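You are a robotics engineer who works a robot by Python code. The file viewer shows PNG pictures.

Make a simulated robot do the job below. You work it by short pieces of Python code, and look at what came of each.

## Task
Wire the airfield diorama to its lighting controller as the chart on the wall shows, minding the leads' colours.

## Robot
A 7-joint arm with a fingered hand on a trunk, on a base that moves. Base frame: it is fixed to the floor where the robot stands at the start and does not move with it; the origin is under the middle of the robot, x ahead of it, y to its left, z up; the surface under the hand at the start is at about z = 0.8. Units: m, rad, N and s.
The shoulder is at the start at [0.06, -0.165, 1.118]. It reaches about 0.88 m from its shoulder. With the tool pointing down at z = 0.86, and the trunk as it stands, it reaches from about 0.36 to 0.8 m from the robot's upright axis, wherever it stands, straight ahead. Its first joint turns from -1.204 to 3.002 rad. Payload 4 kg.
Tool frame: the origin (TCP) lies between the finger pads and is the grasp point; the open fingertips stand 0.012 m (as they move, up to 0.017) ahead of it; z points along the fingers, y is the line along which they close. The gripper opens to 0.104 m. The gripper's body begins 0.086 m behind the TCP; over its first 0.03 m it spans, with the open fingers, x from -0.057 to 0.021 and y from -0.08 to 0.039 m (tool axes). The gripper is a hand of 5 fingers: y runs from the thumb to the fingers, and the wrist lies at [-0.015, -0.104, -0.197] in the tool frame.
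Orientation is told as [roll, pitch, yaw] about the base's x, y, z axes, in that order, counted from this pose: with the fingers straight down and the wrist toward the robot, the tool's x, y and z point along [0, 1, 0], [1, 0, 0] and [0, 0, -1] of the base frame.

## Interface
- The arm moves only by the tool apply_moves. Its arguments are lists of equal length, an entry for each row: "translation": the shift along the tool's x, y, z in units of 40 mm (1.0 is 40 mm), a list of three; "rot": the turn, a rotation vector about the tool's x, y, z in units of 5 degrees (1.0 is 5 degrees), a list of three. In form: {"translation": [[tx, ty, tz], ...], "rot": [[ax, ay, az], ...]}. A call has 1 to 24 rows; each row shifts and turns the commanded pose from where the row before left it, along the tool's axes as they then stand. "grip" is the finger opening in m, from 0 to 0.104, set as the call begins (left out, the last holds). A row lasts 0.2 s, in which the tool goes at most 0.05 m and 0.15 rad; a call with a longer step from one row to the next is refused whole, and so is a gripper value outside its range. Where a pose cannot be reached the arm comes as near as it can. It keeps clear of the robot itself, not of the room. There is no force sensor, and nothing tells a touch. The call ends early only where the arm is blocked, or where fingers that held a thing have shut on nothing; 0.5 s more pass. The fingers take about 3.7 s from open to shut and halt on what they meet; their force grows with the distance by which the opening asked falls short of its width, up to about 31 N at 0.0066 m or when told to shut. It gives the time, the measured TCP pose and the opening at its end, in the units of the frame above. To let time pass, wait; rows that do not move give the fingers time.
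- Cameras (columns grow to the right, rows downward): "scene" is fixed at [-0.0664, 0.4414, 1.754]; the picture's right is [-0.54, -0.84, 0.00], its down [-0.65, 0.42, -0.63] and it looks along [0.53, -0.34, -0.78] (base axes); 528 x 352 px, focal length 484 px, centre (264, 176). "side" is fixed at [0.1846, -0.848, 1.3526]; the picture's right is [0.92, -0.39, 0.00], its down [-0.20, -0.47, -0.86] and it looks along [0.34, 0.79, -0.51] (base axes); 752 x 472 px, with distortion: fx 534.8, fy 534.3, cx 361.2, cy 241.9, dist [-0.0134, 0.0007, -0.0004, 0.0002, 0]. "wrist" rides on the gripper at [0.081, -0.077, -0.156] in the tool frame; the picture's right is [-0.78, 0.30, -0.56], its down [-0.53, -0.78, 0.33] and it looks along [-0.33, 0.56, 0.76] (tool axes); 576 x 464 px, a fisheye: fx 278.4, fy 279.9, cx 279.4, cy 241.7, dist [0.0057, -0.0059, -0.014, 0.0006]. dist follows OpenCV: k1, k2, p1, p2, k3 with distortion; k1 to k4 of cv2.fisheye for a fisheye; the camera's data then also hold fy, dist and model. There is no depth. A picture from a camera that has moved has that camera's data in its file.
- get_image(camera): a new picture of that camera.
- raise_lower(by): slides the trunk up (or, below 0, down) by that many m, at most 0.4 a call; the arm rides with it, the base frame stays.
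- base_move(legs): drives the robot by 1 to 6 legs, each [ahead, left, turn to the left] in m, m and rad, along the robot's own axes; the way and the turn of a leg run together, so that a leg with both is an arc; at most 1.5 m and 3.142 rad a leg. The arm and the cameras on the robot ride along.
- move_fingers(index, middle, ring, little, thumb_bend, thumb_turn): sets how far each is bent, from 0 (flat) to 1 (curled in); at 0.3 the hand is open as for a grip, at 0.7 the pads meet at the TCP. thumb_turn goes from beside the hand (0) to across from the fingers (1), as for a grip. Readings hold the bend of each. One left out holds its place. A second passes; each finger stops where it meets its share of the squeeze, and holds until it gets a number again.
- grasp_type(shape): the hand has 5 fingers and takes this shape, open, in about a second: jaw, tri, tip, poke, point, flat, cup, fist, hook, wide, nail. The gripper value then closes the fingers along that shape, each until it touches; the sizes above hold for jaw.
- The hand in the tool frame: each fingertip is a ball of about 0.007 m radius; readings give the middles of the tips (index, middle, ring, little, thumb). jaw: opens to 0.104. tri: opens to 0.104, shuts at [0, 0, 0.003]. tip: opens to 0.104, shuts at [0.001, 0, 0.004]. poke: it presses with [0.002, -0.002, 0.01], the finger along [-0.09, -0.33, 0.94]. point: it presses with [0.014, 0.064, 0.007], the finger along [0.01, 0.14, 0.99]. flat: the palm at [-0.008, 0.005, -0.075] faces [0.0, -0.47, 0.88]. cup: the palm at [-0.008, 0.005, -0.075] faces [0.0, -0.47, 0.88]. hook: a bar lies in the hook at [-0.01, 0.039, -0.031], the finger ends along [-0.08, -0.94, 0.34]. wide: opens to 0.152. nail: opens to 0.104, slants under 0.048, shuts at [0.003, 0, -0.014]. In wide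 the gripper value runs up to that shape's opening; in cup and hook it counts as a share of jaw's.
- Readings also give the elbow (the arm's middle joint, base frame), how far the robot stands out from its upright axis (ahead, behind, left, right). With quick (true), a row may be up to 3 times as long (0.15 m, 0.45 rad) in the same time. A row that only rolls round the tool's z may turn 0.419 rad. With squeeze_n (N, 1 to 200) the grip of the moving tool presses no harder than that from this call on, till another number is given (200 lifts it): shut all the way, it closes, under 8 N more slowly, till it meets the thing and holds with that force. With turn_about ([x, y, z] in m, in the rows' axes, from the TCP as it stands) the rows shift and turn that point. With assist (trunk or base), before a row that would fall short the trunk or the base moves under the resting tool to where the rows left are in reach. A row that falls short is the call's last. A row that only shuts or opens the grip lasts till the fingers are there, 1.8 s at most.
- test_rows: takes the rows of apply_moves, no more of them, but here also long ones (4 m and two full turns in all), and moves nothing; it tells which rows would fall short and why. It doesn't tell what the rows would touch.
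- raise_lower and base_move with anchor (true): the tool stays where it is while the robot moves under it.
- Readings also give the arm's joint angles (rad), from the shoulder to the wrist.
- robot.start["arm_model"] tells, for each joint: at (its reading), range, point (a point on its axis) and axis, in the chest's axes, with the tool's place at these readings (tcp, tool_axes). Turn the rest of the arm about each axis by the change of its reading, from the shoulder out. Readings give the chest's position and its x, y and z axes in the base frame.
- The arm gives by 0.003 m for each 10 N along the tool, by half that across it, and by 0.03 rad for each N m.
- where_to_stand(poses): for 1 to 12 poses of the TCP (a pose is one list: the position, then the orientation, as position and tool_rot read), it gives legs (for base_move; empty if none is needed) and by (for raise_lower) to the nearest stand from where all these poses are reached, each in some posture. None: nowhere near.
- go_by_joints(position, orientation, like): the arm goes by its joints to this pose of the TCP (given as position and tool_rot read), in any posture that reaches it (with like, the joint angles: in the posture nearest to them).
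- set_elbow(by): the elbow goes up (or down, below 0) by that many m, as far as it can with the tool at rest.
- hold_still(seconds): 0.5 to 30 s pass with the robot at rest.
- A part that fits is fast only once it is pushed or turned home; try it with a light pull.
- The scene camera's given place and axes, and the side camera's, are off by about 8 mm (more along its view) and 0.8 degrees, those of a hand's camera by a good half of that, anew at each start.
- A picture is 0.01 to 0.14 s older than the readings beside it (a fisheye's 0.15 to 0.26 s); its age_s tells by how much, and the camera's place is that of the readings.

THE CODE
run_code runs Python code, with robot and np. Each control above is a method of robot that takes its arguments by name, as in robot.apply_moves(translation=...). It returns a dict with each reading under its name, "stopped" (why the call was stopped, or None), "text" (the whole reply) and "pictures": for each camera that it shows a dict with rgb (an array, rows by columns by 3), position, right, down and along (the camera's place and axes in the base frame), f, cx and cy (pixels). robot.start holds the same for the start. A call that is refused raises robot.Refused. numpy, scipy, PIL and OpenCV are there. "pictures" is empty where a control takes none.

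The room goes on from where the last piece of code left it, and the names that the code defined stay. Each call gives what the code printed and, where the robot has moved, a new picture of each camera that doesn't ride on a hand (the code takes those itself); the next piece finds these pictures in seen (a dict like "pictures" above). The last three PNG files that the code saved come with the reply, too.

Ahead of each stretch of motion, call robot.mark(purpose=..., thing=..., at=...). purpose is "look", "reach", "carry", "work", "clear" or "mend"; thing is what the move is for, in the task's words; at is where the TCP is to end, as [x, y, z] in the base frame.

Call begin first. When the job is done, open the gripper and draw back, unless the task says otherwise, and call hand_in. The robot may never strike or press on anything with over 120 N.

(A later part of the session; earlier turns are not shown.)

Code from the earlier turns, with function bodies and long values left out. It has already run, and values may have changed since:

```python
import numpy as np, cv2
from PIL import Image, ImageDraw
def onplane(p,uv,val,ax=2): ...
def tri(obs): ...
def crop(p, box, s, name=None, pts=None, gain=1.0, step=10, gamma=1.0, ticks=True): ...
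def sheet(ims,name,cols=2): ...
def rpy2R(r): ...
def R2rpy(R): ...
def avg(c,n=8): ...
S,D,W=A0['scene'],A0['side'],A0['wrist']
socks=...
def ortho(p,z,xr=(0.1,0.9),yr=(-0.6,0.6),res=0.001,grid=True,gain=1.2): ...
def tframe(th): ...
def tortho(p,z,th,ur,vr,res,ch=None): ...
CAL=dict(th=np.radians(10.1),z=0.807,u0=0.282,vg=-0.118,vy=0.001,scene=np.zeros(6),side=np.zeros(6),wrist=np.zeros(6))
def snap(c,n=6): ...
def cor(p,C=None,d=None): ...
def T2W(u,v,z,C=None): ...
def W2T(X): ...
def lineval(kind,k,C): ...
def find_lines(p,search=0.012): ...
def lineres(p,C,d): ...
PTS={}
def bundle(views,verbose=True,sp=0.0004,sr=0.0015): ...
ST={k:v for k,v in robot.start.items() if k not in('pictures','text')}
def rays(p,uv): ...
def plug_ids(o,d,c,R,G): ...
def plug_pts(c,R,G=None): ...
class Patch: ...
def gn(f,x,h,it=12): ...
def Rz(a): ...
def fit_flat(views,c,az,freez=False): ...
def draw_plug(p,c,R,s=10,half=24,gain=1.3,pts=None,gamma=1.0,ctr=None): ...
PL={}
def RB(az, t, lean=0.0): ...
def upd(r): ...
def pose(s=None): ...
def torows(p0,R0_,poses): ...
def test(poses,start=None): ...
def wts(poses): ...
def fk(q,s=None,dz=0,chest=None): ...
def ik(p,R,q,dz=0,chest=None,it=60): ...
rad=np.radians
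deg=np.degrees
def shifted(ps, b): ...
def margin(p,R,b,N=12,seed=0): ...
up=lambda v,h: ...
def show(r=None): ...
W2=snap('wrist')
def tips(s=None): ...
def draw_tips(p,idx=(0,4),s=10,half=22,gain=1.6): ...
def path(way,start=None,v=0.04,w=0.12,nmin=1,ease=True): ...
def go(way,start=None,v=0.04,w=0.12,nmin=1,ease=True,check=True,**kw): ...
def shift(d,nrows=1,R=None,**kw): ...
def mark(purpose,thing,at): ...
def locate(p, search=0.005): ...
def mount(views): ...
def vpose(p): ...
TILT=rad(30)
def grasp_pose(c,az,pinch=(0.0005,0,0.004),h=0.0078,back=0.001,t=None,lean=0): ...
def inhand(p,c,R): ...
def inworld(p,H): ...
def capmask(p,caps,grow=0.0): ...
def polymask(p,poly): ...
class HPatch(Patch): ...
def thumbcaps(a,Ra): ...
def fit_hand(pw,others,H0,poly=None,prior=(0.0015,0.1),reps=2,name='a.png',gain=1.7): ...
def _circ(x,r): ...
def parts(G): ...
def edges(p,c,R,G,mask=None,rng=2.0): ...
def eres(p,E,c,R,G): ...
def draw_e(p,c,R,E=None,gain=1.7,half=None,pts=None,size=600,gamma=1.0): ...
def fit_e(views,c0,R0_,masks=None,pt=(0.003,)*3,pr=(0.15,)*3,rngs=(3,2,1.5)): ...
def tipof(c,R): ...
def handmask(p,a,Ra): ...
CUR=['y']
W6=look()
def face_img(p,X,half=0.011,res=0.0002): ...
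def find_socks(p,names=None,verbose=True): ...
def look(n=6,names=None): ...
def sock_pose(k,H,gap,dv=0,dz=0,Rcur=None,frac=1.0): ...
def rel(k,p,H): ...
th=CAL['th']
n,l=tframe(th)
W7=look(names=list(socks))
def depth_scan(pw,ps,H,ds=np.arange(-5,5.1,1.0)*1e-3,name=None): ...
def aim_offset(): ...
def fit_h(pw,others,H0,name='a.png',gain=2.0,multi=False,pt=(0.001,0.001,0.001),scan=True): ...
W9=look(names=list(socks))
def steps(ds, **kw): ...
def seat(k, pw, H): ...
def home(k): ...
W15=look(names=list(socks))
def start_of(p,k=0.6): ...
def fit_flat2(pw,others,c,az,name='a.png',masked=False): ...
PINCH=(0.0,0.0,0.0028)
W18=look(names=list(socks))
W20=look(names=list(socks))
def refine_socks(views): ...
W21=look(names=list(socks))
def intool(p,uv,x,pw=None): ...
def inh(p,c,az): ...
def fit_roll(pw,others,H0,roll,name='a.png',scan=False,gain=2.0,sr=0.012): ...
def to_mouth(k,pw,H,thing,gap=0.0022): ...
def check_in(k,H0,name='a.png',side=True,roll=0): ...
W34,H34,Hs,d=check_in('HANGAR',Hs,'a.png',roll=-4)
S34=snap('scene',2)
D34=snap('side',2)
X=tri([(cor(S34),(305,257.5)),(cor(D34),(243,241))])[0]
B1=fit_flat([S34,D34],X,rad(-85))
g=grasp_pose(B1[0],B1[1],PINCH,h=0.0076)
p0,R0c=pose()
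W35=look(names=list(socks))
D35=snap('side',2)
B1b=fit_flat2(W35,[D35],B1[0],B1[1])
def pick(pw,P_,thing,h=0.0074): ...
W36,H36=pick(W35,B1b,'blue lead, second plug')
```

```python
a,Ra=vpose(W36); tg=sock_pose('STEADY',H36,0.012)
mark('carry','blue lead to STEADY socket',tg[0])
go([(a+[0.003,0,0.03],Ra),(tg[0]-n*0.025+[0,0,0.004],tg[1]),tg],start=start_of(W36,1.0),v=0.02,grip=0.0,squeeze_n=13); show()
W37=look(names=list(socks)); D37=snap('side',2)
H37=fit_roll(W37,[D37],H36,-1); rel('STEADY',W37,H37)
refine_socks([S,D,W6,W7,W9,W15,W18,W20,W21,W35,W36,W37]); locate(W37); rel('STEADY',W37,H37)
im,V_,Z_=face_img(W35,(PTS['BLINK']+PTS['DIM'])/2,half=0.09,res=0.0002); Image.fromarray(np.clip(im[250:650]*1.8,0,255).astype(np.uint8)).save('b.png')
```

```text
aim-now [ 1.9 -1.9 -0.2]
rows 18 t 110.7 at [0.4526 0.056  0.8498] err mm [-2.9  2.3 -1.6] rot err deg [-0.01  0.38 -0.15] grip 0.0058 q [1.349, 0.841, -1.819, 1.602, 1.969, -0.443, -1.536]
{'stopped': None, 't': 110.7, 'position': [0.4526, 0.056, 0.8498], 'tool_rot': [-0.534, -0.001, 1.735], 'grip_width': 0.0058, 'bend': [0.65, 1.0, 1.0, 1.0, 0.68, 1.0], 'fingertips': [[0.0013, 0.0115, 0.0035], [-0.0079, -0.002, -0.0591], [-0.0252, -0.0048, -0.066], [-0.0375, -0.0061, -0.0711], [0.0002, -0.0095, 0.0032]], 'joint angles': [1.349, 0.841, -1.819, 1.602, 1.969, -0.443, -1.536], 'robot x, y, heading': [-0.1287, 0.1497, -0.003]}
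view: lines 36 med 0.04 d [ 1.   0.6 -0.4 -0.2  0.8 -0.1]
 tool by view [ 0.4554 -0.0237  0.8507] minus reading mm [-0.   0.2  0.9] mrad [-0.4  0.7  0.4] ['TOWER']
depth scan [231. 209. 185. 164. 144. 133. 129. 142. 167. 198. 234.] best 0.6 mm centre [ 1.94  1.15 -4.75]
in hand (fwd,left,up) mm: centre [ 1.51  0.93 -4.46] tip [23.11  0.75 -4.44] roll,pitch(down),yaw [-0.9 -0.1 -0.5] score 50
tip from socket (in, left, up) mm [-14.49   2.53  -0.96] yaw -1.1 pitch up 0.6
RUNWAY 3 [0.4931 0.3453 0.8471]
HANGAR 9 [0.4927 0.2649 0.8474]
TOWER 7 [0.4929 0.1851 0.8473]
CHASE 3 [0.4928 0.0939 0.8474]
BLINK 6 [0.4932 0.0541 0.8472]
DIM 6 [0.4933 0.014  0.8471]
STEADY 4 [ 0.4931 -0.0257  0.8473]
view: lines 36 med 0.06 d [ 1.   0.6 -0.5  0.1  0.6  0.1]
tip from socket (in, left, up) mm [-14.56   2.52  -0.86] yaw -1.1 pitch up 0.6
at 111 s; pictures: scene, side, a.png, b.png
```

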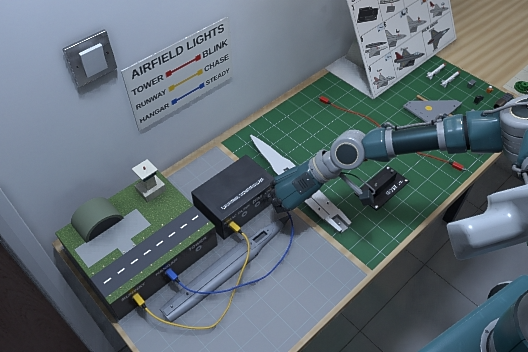

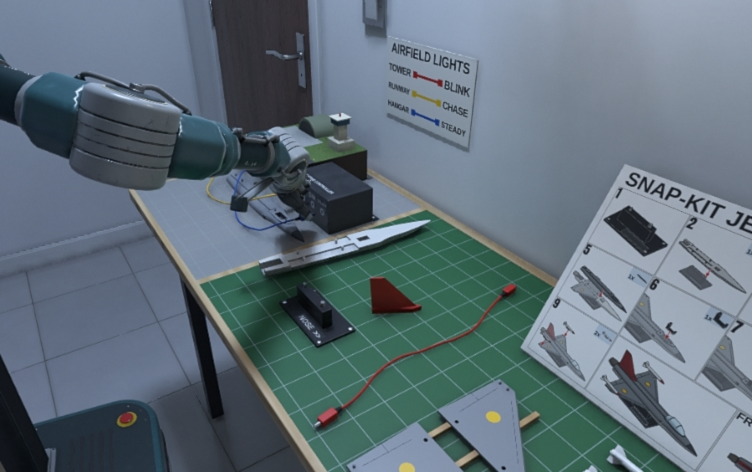

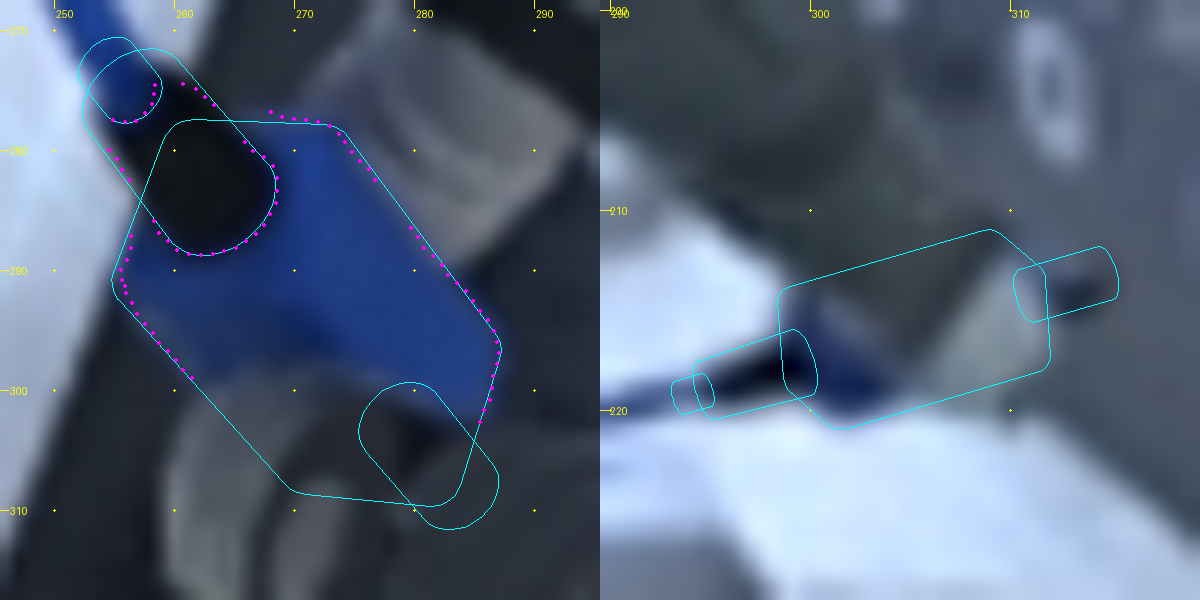

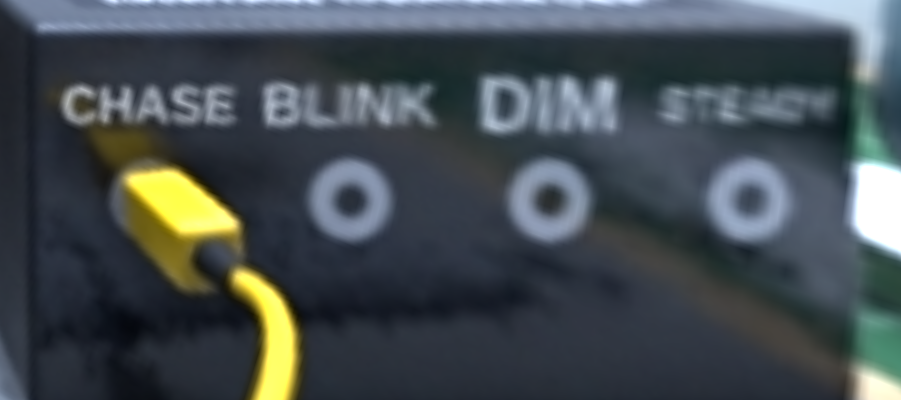

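```python
to_mouth('STEADY',W37,H37,'blue lead to STEADY socket')
W38=look(names=list(socks)); D38=snap('side',2)
H38=fit_roll(W38,[D38],H37,-1,'c.png'); d=rel('STEADY',W38,H38); o=W2T(aim_offset()).mean(0)*1000; print('aim-now',o)
def insert(k,H,d,o,thing,roll):
    if not(abs(d[1])<1.3 and abs(d[2])<1.3 and -4<d[0]<-0.7): print('not lined up'); return None
    mark('work',thing,pose()[0]+n*0.013); ex=-d[0]-0.5*o[0]-1.8
    steps([(0.5+ex/2,-d[1]-0.3*o[1]-0.1,-d[2]-0.3*o[2]-0.1),(1.2+ex/2,0,0),(1.6,0,0),(1.8,0,0),(2,0,0)],grip=0.0,squeeze_n=15)
    pw,H1,Hs,d=check_in(k,H,'a.png',roll=roll)
    turn=deg(np.arccos(H1[1][:,0]@H[1][:,0])); print('turn',turn)
    if d[0]>2.0 and turn<4.5:
        steps([(2,0,0),(2,-0.5,-0.2),(2,-0.5,-0.2),(2,-0.5,-0.2),(2,-0.5,-0.2),(2,-0.3,0)])
        pw,H1,Hs,d=check_in(k,H1,'b.png',roll=roll)
    return pw,H1,Hs
res=insert('STEADY',H38,d,o,'blue plug into STEADY socket',-1)
```

```text
aim-now [ 0.3 -1.1  0.1]
rows 5 t 111.9 at [0.4649 0.0538 0.8516] err mm [-0.4 -1.7 -0.2] rot err deg [-0.25 -0.24 -0.12] grip 0.0058 q [1.33, 0.819, -1.77, 1.538, 2.014, -0.506, -1.602]
view: lines 32 med 0.05 d [-0.7  0.4 -0.3  0.7  2.3  1.7]
 tool by view [ 0.467  -0.0279  0.8522] minus reading mm [-0.1  0.4  0.6] mrad [ 1.6  0.1 -0.1] ['TOWER']
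depth scan [201. 195. 190. 188. 188. 194. 196. 208. 221. 237. 253.] best -1.9 mm centre [ 0.09  0.28 -3.56]
in hand (fwd,left,up) mm: centre [ 1.51  1.01 -4.51] tip [23.1   0.92 -4.63] roll,pitch(down),yaw [-0.9  0.3 -0.2] score 53
tip from socket (in, left, up) mm [-2.94 -1.13  0.32] yaw 0.1 pitch up -0.2
aim-now [ 0.8133  0.9754 -0.6903]
asked [ 7.8284  0.7357 -0.2138] moved [7.  2.2 0.4] rot [-0.521, 0.002, 1.754] grip 0.0061 tips [0.0039, 0.0122, 0.0039] [0.001, -0.0102, 0.0026] None aim-now [ 1.8 -0.7 -1.2]
view: lines 29 med 0.05 d [0.5 0.  0.2 1.7 0.4 0.1]
 tool by view [ 0.4755 -0.0263  0.8519] minus reading mm [ 1.4 -0.3 -0.1] mrad [1.8 0.2 0.1] ['TOWER']
in hand (fwd,left,up) mm: centre [ 0.49  1.33 -5.9 ] tip [22.02 -0.16 -4.91] roll,pitch(down),yaw [-1.6 -2.6 -4. ] score 60
tip from socket (in, left, up) mm [ 4.45 -0.63 -0.34] yaw -3.5 pitch up 2.5
if on the axis: gap of body to face 5.0 mm, off axis [-0.44 -0.33] depth change -0.6
turn 4.7382890705602065
at 114 s; pictures: scene, side, c.png, a.png
```

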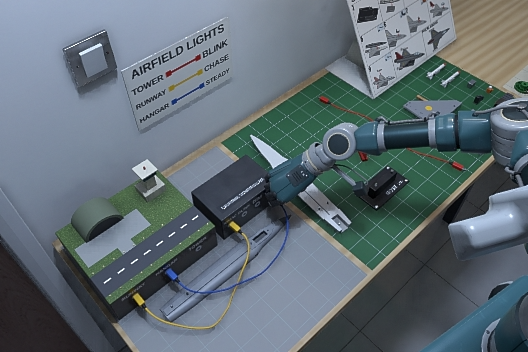

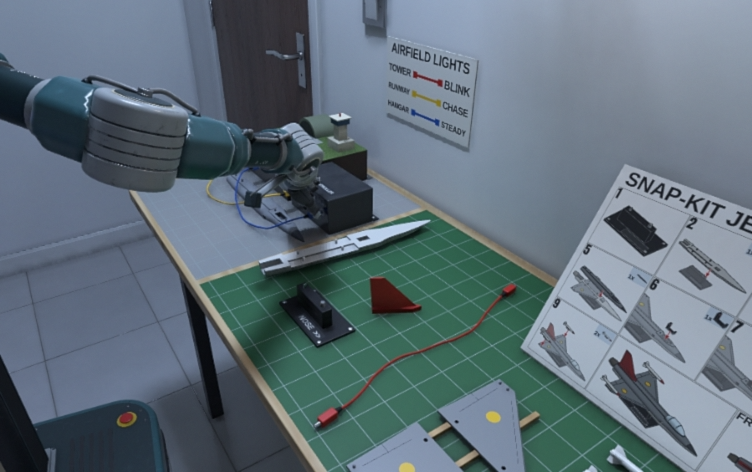

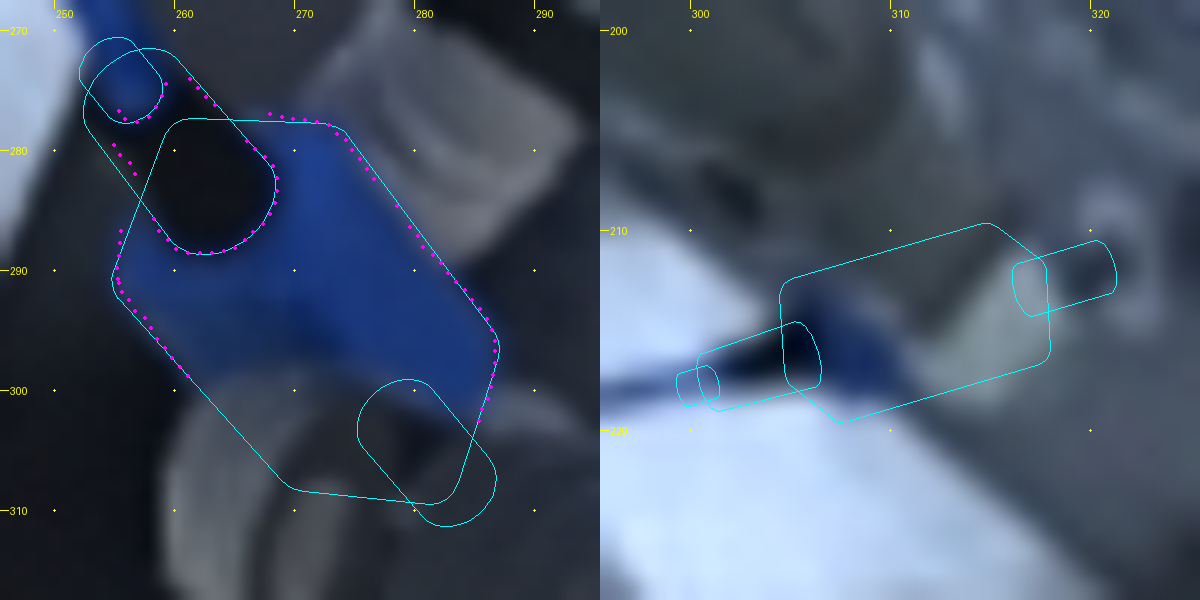

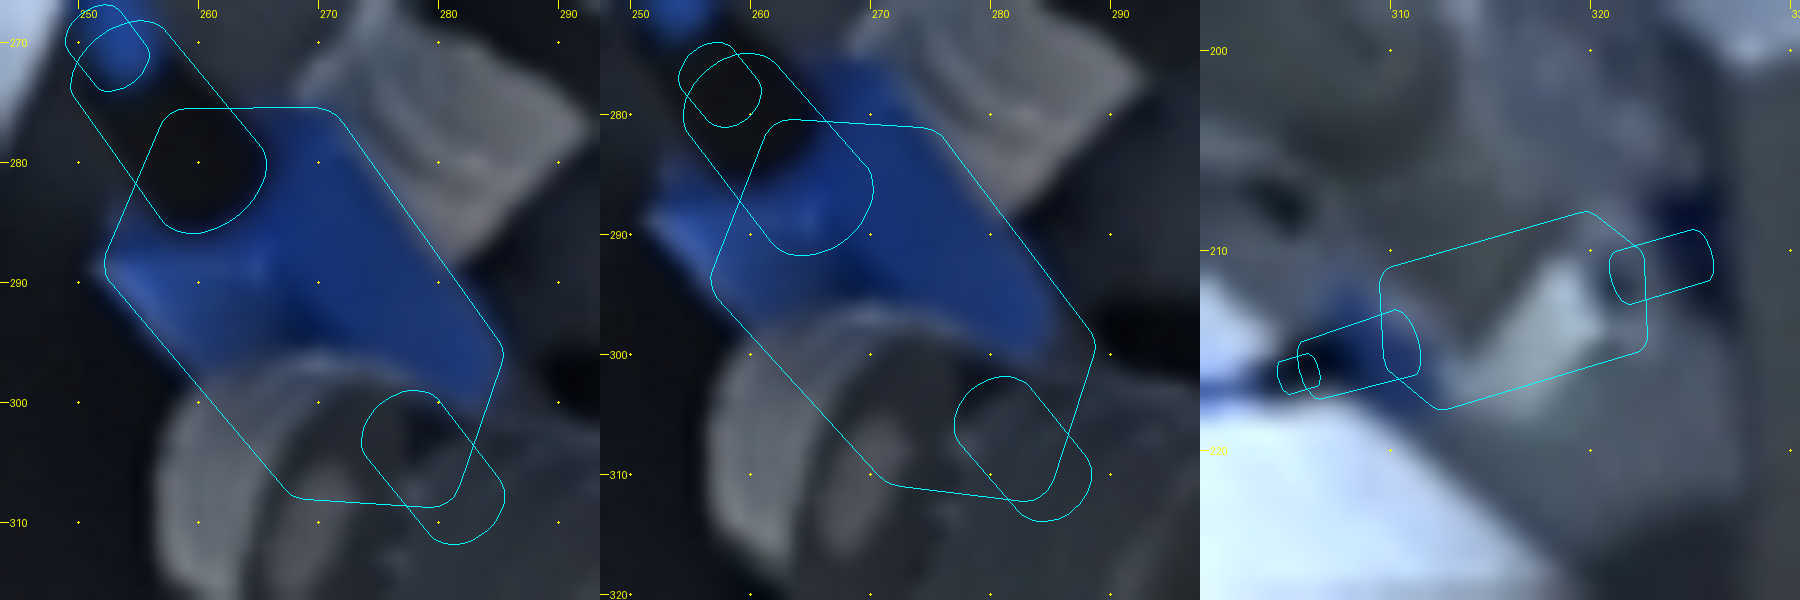

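```python
steps([(1.5,-0.7,0.2),(2,-0.7,0.2),(2,-0.6,0),(2,-0.5,0),(2,-0.4,0),(1,-0.2,0)])
W40,H40,Hs,d=check_in('STEADY',res[1],'b.png',roll=-1)
```

```text
asked [10.5 -3.1  0.4] moved [ 6.9 -1.5 -1.4] rot [-0.518, -0.001, 1.757] grip 0.0063 tips [0.0018, 0.012, 0.0041] [0.0023, -0.0098, 0.0035] None aim-now [ 4.6 -1.6  0.7]
view: lines 29 med 0.05 d [ 0.5  0.6  1.1  2.   0.1 -0.7]
 tool by view [ 0.4812 -0.0273  0.852 ] minus reading mm [0.1 0.3 1.4] mrad [-0.1  1.3  1.3] ['TOWER', 'BLINK']
in hand (fwd,left,up) mm: centre [ 0.45  1.69 -5.6 ] tip [22.03  0.8  -5.14] roll,pitch(down),yaw [-2.5 -1.2 -2.4] score 62
tip from socket (in, left, up) mm [10.09 -0.55 -0.6 ] yaw -1.7 pitch up 0.8
if on the axis: gap of body to face -0.7 mm, off axis [-0.55 -0.43] depth change -0.6
at 115 s; pictures: scene, side, b.png
```

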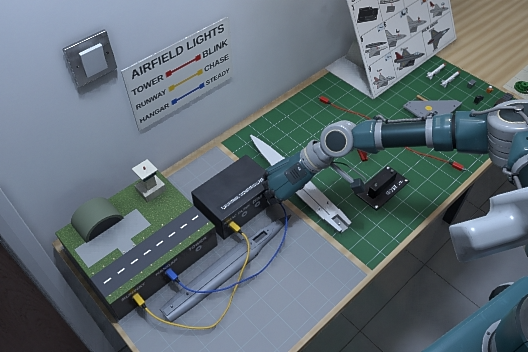

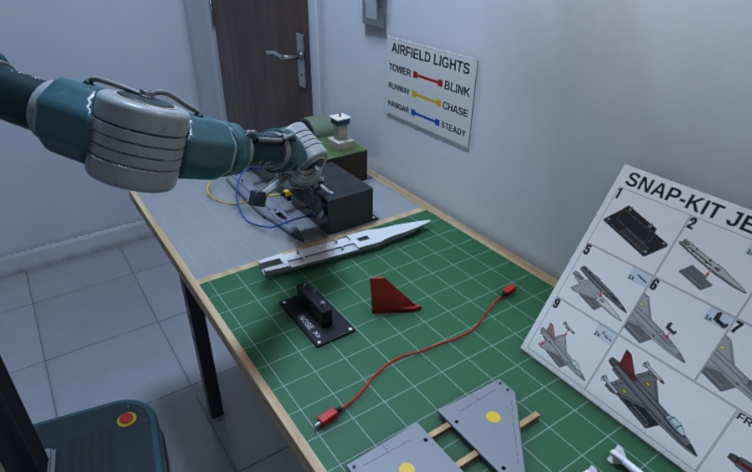

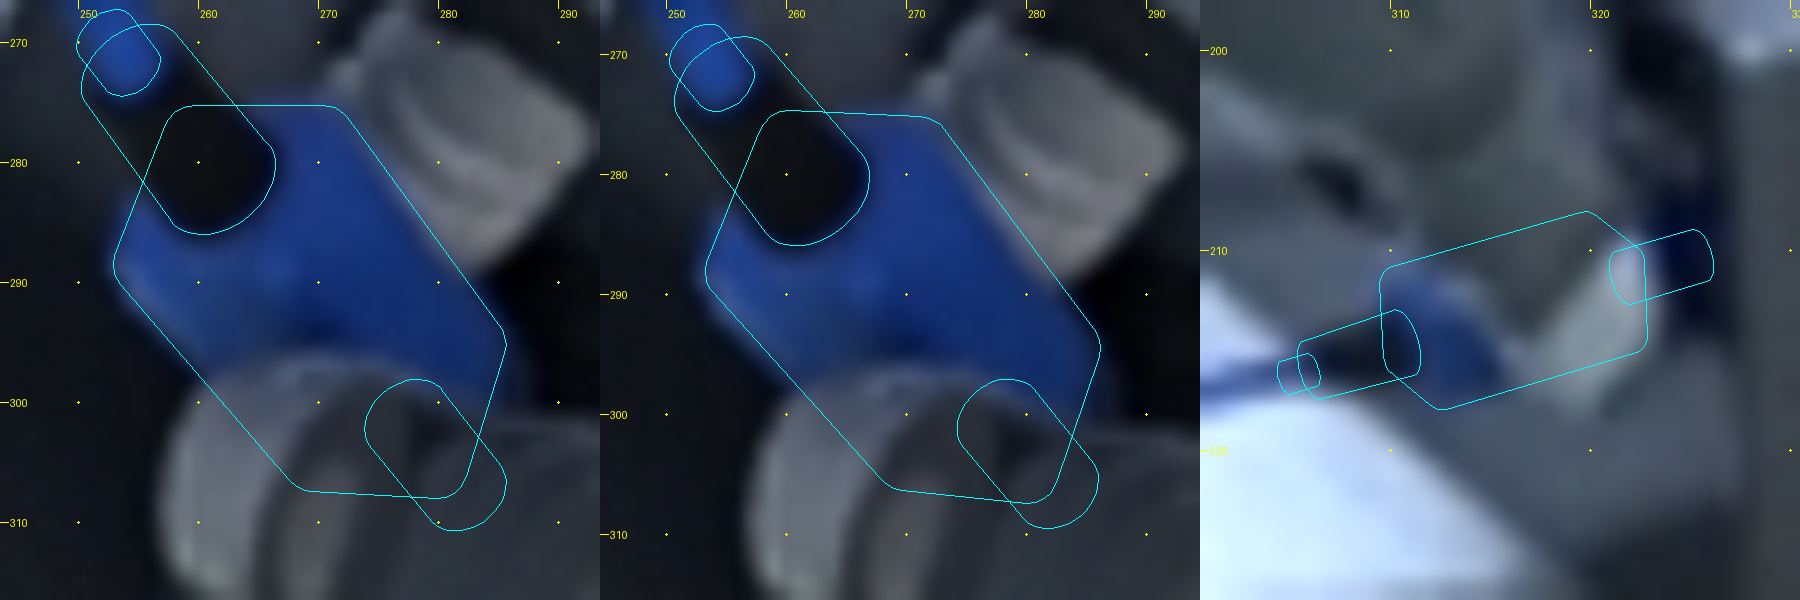

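```python
mark('work','light pull on blue plug in STEADY',pose()[0]-n*0.003)
steps([(-3,0.7,0),(-3,0.6,0),(-2,0.3,0),(-1.4,0,0),(-1.0,0,0)])
W41,H41,Hs,d=check_in('STEADY',Hs,'a.png',roll=-1)
azr=PL['r1'][1]-2*np.pi
g=grasp_pose(PL['r1'][0],azr,PINCH,h=0.0076); p0,R0c=pose()
toR=[(p0-n*0.008+[0,0,0.035],R0c),(np.array([0.42,-0.15,0.93]),RB(rad(-65),TILT)),(np.array([0.345,-0.37,0.885]),RB(rad(-142),TILT)),up(g,0.025)]
liftR=[(g[0]+[0.003,0,0.035],g[1]),(np.array([0.40,-0.38,1.02]),RB(rad(-135),TILT)),(np.array([0.47,-0.37,1.17]),RB(rad(-95),TILT)),(np.array([0.46,-0.33,1.29]),RB(rad(-70),TILT)),(np.array([0.36,-0.05,1.28]),RB(rad(-50),TILT)),(np.array([0.33,0.0,1.19]),RB(rad(-45),TILT))]
print(test(toR+[g]+liftR+[(np.array([0.37,0.2,1.0]),RB(rad(-10),TILT)),(PTS['TOWER']-n*0.04,RB(th,TILT))]))
q=ST['joint angles']
for p_,R_ in path(toR+[g]+liftR,v=0.08,w=0.3):
    q,e,J=ik(p_,R_,q); print(p_.round(2),q.round(2),round(e,3),J[3].round(2))
S41=snap('scene',2); ortho(cor(S41),0.807,(0.15,0.6),(-0.15,0.5),0.0005).save('b.png')
```

```text
asked [-10.4   1.6   0. ] moved [-2.6 -1.   1.1] rot [-0.527, 0.0, 1.752] grip 0.0052 tips [0.001, 0.0122, 0.0038] [-0.0014, -0.0091, 0.0023] None aim-now [-2.9  0.4 -1. ]
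view: lines 31 med 0.06 d [ 0.2 -0.4  0.2  0.1  1.7  1.5]
 tool by view [ 0.4782 -0.0284  0.8515] minus reading mm [-0.3  0.2 -0.2] mrad [0.5 2.8 1.9] ['BLINK']
in hand (fwd,left,up) mm: centre [ 1.45  1.1  -4.05] tip [23.01  2.36 -4.29] roll,pitch(down),yaw [-1.5  0.6  3.3] score 55
tip from socket (in, left, up) mm [ 8.07 -0.14 -0.08] yaw 3.8 pitch up -0.6
if on the axis: gap of body to face 0.5 mm, off axis [-0.38 -0.3 ] depth change 0.6
every row is in reach
fingertips at the last pose, as now bent (base frame): [[0.409, 0.273, 0.842], [0.388, 0.255, 0.902], [0.399, 0.255, 0.916], [0.408, 0.255, 0.926], [0.414, 0.252, 0.844]]
[0.47 0.05 0.89] [ 1.39  0.85 -1.76  1.58  1.99 -0.55 -1.53] 0.0 [ 0.17 -0.26  1.17]
[0.46 0.03 0.91] [ 1.66  0.89 -2.09  1.78  1.46 -0.31 -0.68] 0.0 [ 0.16 -0.27  1.23]
[ 0.45 -0.01  0.92] [ 1.61  1.02 -1.99  1.91  0.9  -0.49 -0.02] 0.0 [ 0.13 -0.3   1.21]
[ 0.44 -0.07  0.93] [ 1.54  1.13 -1.88  1.99  0.7  -0.69  0.28] 0.0 [ 0.09 -0.32  1.2 ]
[ 0.43 -0.13  0.93] [ 1.5   1.2  -1.84  2.02  0.6  -0.87  0.51] 0.0 [ 0.07 -0.33  1.2 ]
[ 0.41 -0.18  0.93] [ 1.48  1.23 -1.81  2.01  0.55 -1.06  0.71] 0.0 [ 0.06 -0.33  1.2 ]
[ 0.4  -0.23  0.92] [ 1.46  1.25 -1.8   1.97  0.55 -1.22  0.88] 0.0 [ 0.06 -0.33  1.2 ]
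[ 0.38 -0.28  0.92] [ 1.44  1.26 -1.79  1.88  0.59 -1.35  1.03] 0.0 [ 0.05 -0.33  1.2 ]
[ 0.36 -0.33  0.9 ] [ 1.42  1.25 -1.79  1.75  0.65 -1.45  1.17] 0.0 [ 0.06 -0.33  1.19]
[ 0.34 -0.37  0.88] [ 1.38  1.21 -1.78  1.57  0.74 -1.51  1.3 ] 0.0 [ 0.07 -0.33  1.19]
[ 0.33 -0.4   0.83] [ 1.28  1.11 -1.79  1.3   0.84 -1.5   1.44] 0.0 [ 0.09 -0.31  1.16]
[ 0.34 -0.4   0.87] [ 1.35  1.15 -1.77  1.38  0.83 -1.54  1.37] 0.0 [ 0.08 -0.32  1.18]
[ 0.36 -0.39  0.94] [ 1.49  1.2  -1.74  1.48  0.79 -1.59  1.17] 0.0 [ 0.07 -0.33  1.2 ]
[ 0.4  -0.38  1.01] [ 1.62  1.19 -1.7   1.51  0.79 -1.6   0.96] 0.0 [ 0.08 -0.33  1.22]
[ 0.43 -0.38  1.08] [ 1.72  1.2  -1.65  1.5   0.83 -1.49  0.64] 0.0 [ 0.07 -0.33  1.24]
[ 0.47 -0.37  1.14] [ 1.82  1.19 -1.6   1.43  0.94 -1.36  0.29] 0.0 [ 0.07 -0.32  1.25]
[ 0.47 -0.36  1.21] [ 1.93  1.19 -1.53  1.39  1.11 -1.35 -0.06] 0.0 [ 0.07 -0.33  1.27]
[ 0.46 -0.34  1.29] [ 2.04  1.15 -1.45  1.32  1.27 -1.41 -0.34] 0.0 [ 0.07 -0.32  1.29]
[ 0.44 -0.27  1.29] [ 2.05  1.18 -1.42  1.53  1.36 -1.45 -0.31] 0.0 [ 0.06 -0.32  1.29]
[ 0.42 -0.2   1.29] [ 2.06  1.18 -1.41  1.73  1.39 -1.49 -0.17] 0.0 [ 0.06 -0.32  1.29]
[ 0.39 -0.12  1.29] [ 2.08  1.13 -1.39  1.9   1.43 -1.52 -0.02] 0.0 [ 0.07 -0.32  1.3 ]
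[ 0.36 -0.05  1.28] [ 2.09  1.05 -1.36  2.04  1.48 -1.53  0.12] 0.0 [ 0.09 -0.3   1.31]
[ 0.34 -0.01  1.22] [ 2.01  1.07 -1.4   2.24  1.4  -1.45  0.26] 0.0 [ 0.09 -0.31  1.3 ]
[ 0.33 -0.    1.19] [ 1.97  1.08 -1.43  2.31  1.34 -1.41  0.31] 0.0 [ 0.1  -0.31  1.29]
at 116 s; pictures: scene, side, a.png, b.png
```

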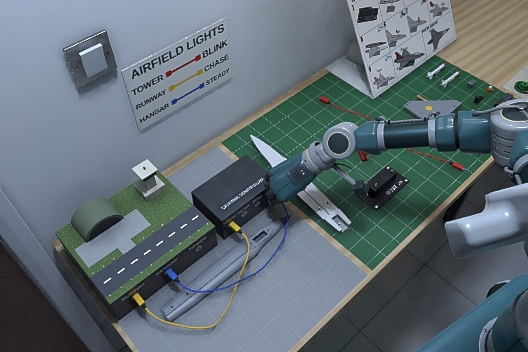

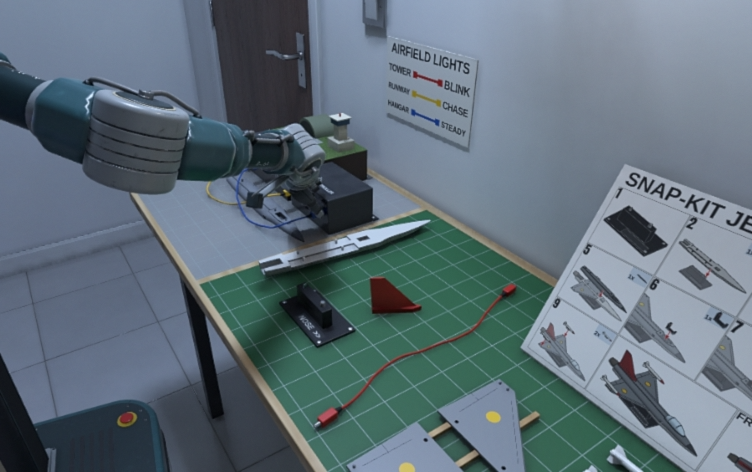

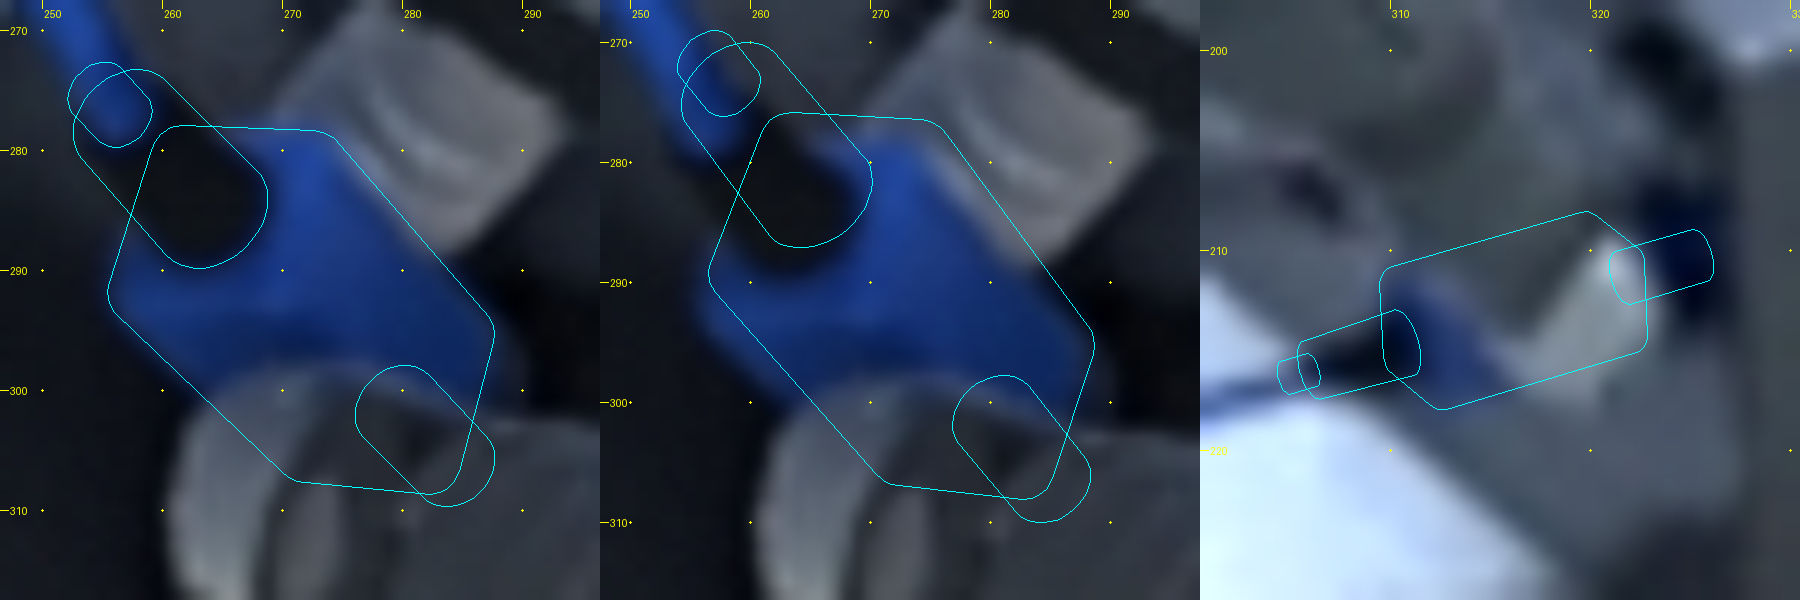

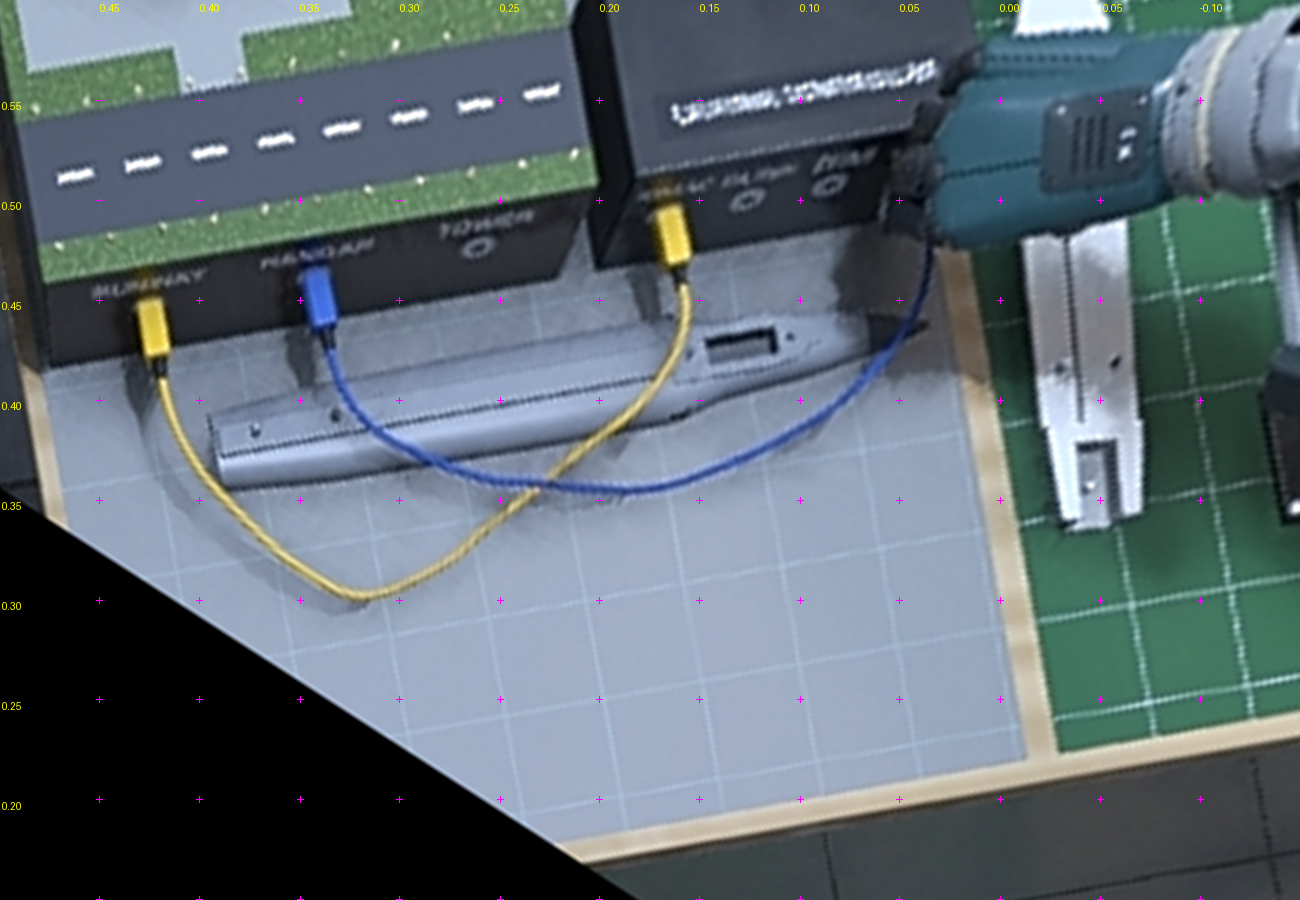

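```python
mark('clear','blue plug in STEADY',pose()[0]-n*0.006+[0,0,0.035])
steps([(0,0,0)],grip=0.024); CUR[0]='r'
p0,R0c=pose(); toR[0]=(p0-n*0.006+[0,0,0.035],R0c)
mark('reach','red lead, first plug',g[0])
go(toR,v=0.045,w=0.135); show()
W42=look(); D42=snap('side',2); S42=snap('scene',2)
R1=fit_flat2(W42,[D42],PL['r1'][0],azr); inh(W42,*R1)
a,Ra=vpose(W42); print('camera',cor(W42)['position'],'fin top',tri([(cor(S),(355.5,137.5)),(cor(D),(384,277.5))]),tri([(cor(W2),(247,162)),(cor(D),(371,278))]))
sheet([draw_e(S42,*home(k),gain=1.6,size=450) for k in('RUNWAY','CHASE','HANGAR','STEADY')],'b.png',4)
```

```text
asked [0 0 0] moved [-3.5  0.2  0.1] rot [-0.522, 0.002, 1.756] grip 0.0248 tips [0.0003, 0.0204, 0.0034] [-0.001, -0.0199, 0.0036] None aim-now [ 0.9 -0.1 -0.5]
rows 24 t 122.9 at [ 0.3327 -0.4034  0.8348] err mm [ 1.4 -0.9 -2.7] rot err deg [-0.03 -0.23 -0.04] grip 0.0243 q [1.29, 1.114, -1.787, 1.323, 0.84, -1.513, 1.447]
{'stopped': None, 't': 122.9, 'position': [0.3327, -0.4034, 0.8348], 'tool_rot': [-0.52, -0.002, -1.195], 'grip_width': 0.0243, 'bend': [0.6, 0.93, 0.95, 0.96, 0.61, 1.0], 'fingertips': [[-0.0001, 0.0196, 0.0043], [-0.0077, -0.0045, -0.0471], [-0.0249, -0.0066, -0.0563], [-0.0372, -0.0079, -0.0622], [-0.001, -0.0199, 0.0036]], 'joint angles': [1.29, 1.114, -1.787, 1.323, 0.84, -1.513, 1.447], 'robot x, y, heading': [-0.1287, 0.1497, -0.003]}
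view: lines 22 med 0.03 d [-0.3  1.  -0.1  0.5  1.6  3. ]
 tool by view [ 0.2581 -0.455   0.8368] minus reading mm [1.1 0.3 2. ] mrad [0.3 1.7 5. ] []
plug [ 0.3295 -0.4033  0.8084] -161.3 score 80
plug in hand (fwd,left,up) [  4.1  -1.2 -28.3] rpy [-0.1 -0.1 -3.1]
camera [ 0.4416 -0.2793  0.9315] fin top (array([ 0.5057, -0.2112,  0.8594]), [0.006579399817957568, 0.00657939981795754]) (array([ 0.4736, -0.2232,  0.8748]), [0.004509466557112215, 0.004509466557112352])
at 123 s; pictures: scene, side, a.png, b.png
```

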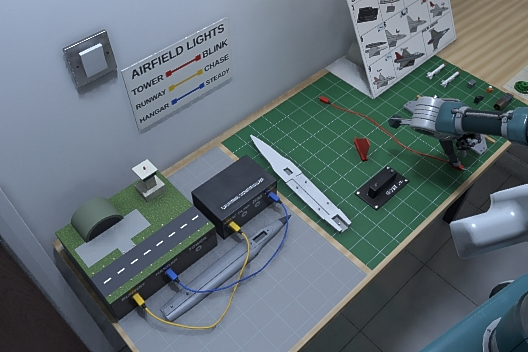

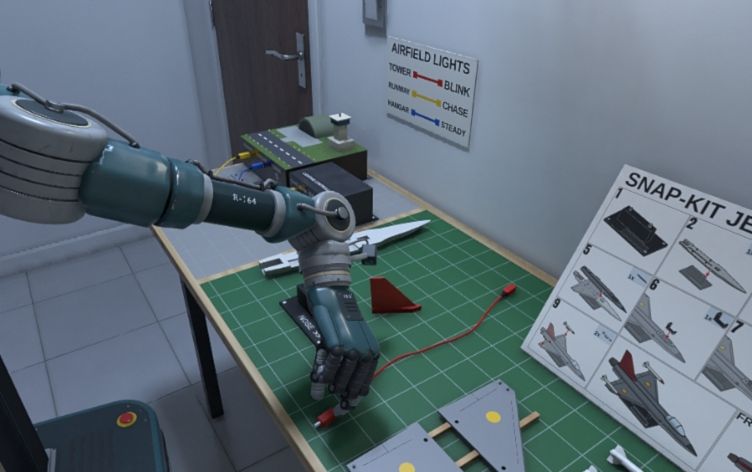

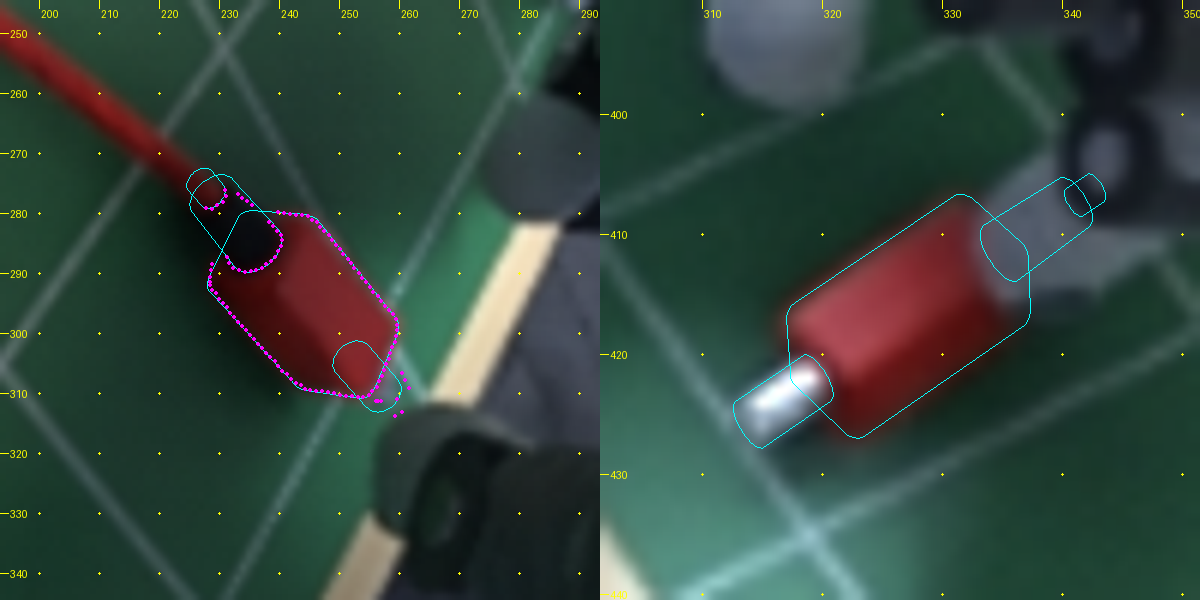

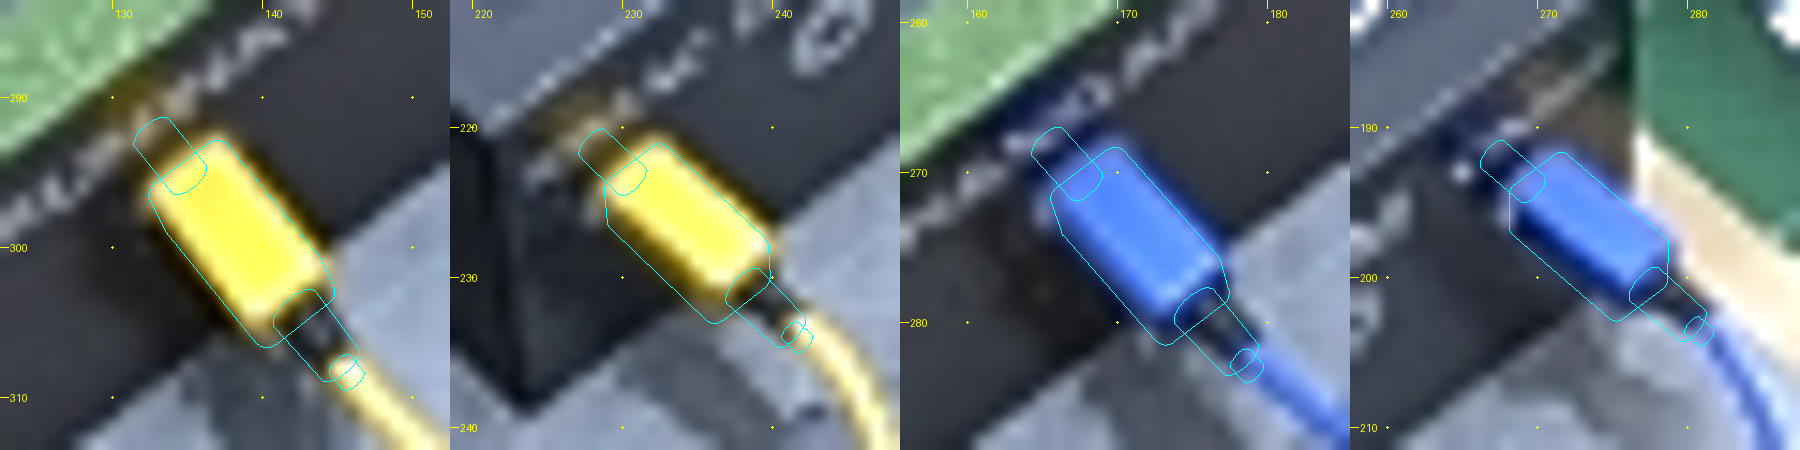

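```python
W43,H43=pick(W42,(R1[0],rad(-160.5)),'red lead, first plug')
```

```text
aim-now [-0.1  0.7  2.4]
rows 5 t 124.3 at [ 0.3319 -0.4026  0.8114] err mm [ 0.1 -0.1 -0.9] rot err deg [ 0.12  0.01 -0.32] grip 0.0241 q [1.236, 1.066, -1.78, 1.239, 0.859, -1.484, 1.473]
view: lines 20 med 0.04 d [ 0.4  1.4  0.  -0.6  0.3  0.1]
 tool by view [ 0.2571 -0.4549  0.8122] minus reading mm [ 0.7 -0.5  0.8] mrad [0.1 1.  1.5] []
plug [ 0.3295 -0.4033  0.8084] -160.5 score 57
plug in hand (fwd,left,up) [ 3.1 -0.7 -3.8] rpy [0.1 0.  0.2]
asked [0 0 0] moved [-0.1 -0.2  2.2] rot [-0.522, -0.004, -1.234] grip 0.0027 tips [0.0004, 0.0136, 0.005] [-0.0001, -0.009, 0.0035] None aim-now [-1.1  0.1 -2.9]
view: lines 21 med 0.07 d [-0.1  0.1  0.3  0.1  0.4  0.4]
 tool by view [ 0.2579 -0.4562  0.8133] minus reading mm [ 1.7 -1.6 -0.3] mrad [0.3 1.3 0. ] []
depth scan [1702. 1679. 1599. 1498. 1374. 1241. 1282. 1354. 1503. 1686. 1839.] best 0.5 mm centre [ 3.13  1.63 -4.08]
in hand (fwd,left,up) mm: centre [ 2.77  1.45 -3.85] tip [24.37  1.16 -3.92] roll,pitch(down),yaw [-1.2  0.2 -0.8] score 40
at 126 s; pictures: scene, side, a.png, b.png
```

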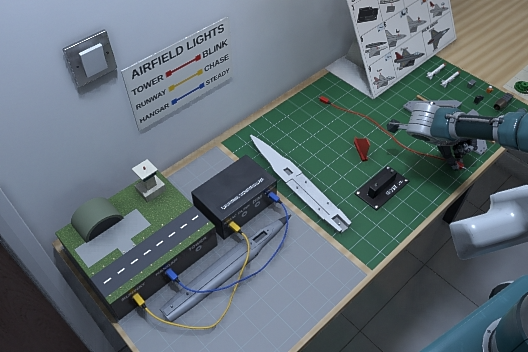

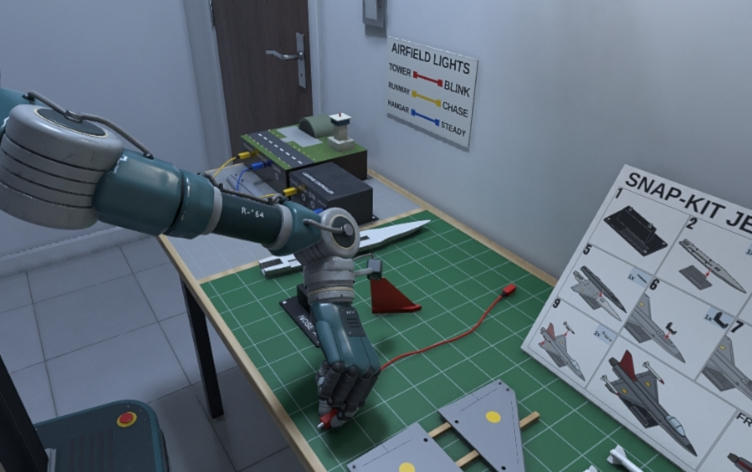

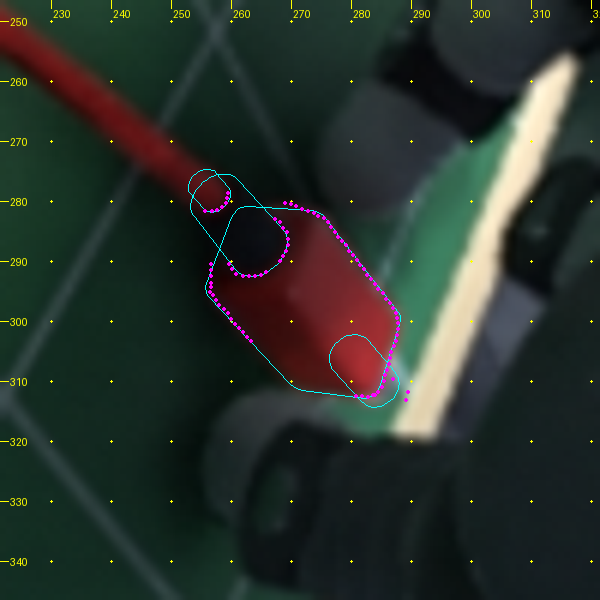

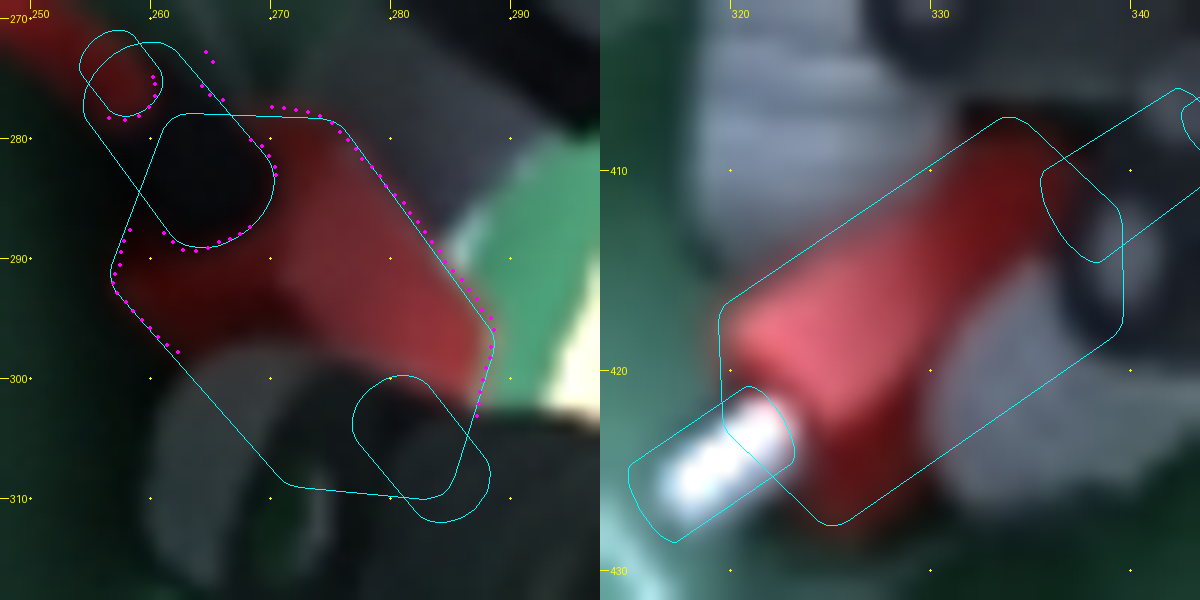

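```python
a,Ra=pose(); R_=RB(rad(-50),TILT)
mark('carry','red lead to TOWER socket',PTS['TOWER']-n*0.037+[0,0,0.004])
st_=start_of(W43,1.0)
w1=[(a+[0.003,0,0.035],Ra),(np.array([0.41,-0.405,1.02]),RB(rad(-145),TILT)),(np.array([0.485,-0.42,1.16]),RB(rad(-120),TILT)),(np.array([0.48,-0.42,1.22]),RB(rad(-112),TILT)),(np.array([0.44,-0.40,1.305]),RB(rad(-92),TILT))]
w2=[(np.array([0.38,-0.2,1.305]),RB(rad(-68),TILT)),(np.array([0.358,-0.02,1.28]),R_),(np.array([0.355,0.0,1.22]),R_)]
print(test(w1+w2,st_))
go(w1,start=st_,v=0.03)
st_=pose(); ps=path(w2,st_,v=0.03)+[(np.array([0.355,0.004*i,1.22-0.0045*i]),R_) for i in range(1,8)]; print(len(ps))
tr,ro=torows(*st_,ps)
for i in range(0,len(tr),24):
    r=upd(robot.apply_moves(translation=tr[i:i+24],rot=ro[i:i+24]))
    if r['stopped']: print(r['text']); break
show()
```

```text
aim-now [-1.1  0.1 -2.9]
every row is in reach
fingertips at the last pose, as now bent (base frame): [[0.365, 0.007, 1.217], [0.338, 0.013, 1.271], [0.342, 0.002, 1.287], [0.346, -0.004, 1.296], [0.347, -0.007, 1.219]]
rows 20 t 130.7 at [ 0.437  -0.4009  1.3022] err mm [-3.  -0.9 -2.8] rot err deg [-0.13  0.29 -0.06] grip 0.0022 q [2.075, 1.133, -1.447, 1.23, 1.075, -1.534, -0.188]
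24
{'stopped': None, 't': 136.0, 'position': [0.3559, 0.0296, 1.1921], 'tool_rot': [-0.52, -0.003, 0.703], 'grip_width': 0.0019, 'bend': [0.63, 0.97, 0.99, 1.0, 0.69, 1.0], 'fingertips': [[0.0, 0.0132, 0.0051], [-0.0083, -0.0026, -0.0535], [-0.0248, -0.0064, -0.06], [-0.0368, -0.0069, -0.0673], [0.0004, -0.0101, 0.0023]], 'joint angles': [1.957, 0.913, -1.449, 2.224, 1.264, -1.471, 0.45], 'robot x, y, heading': [-0.1287, 0.1497, -0.003]}
at 136 s; pictures: scene, side
```

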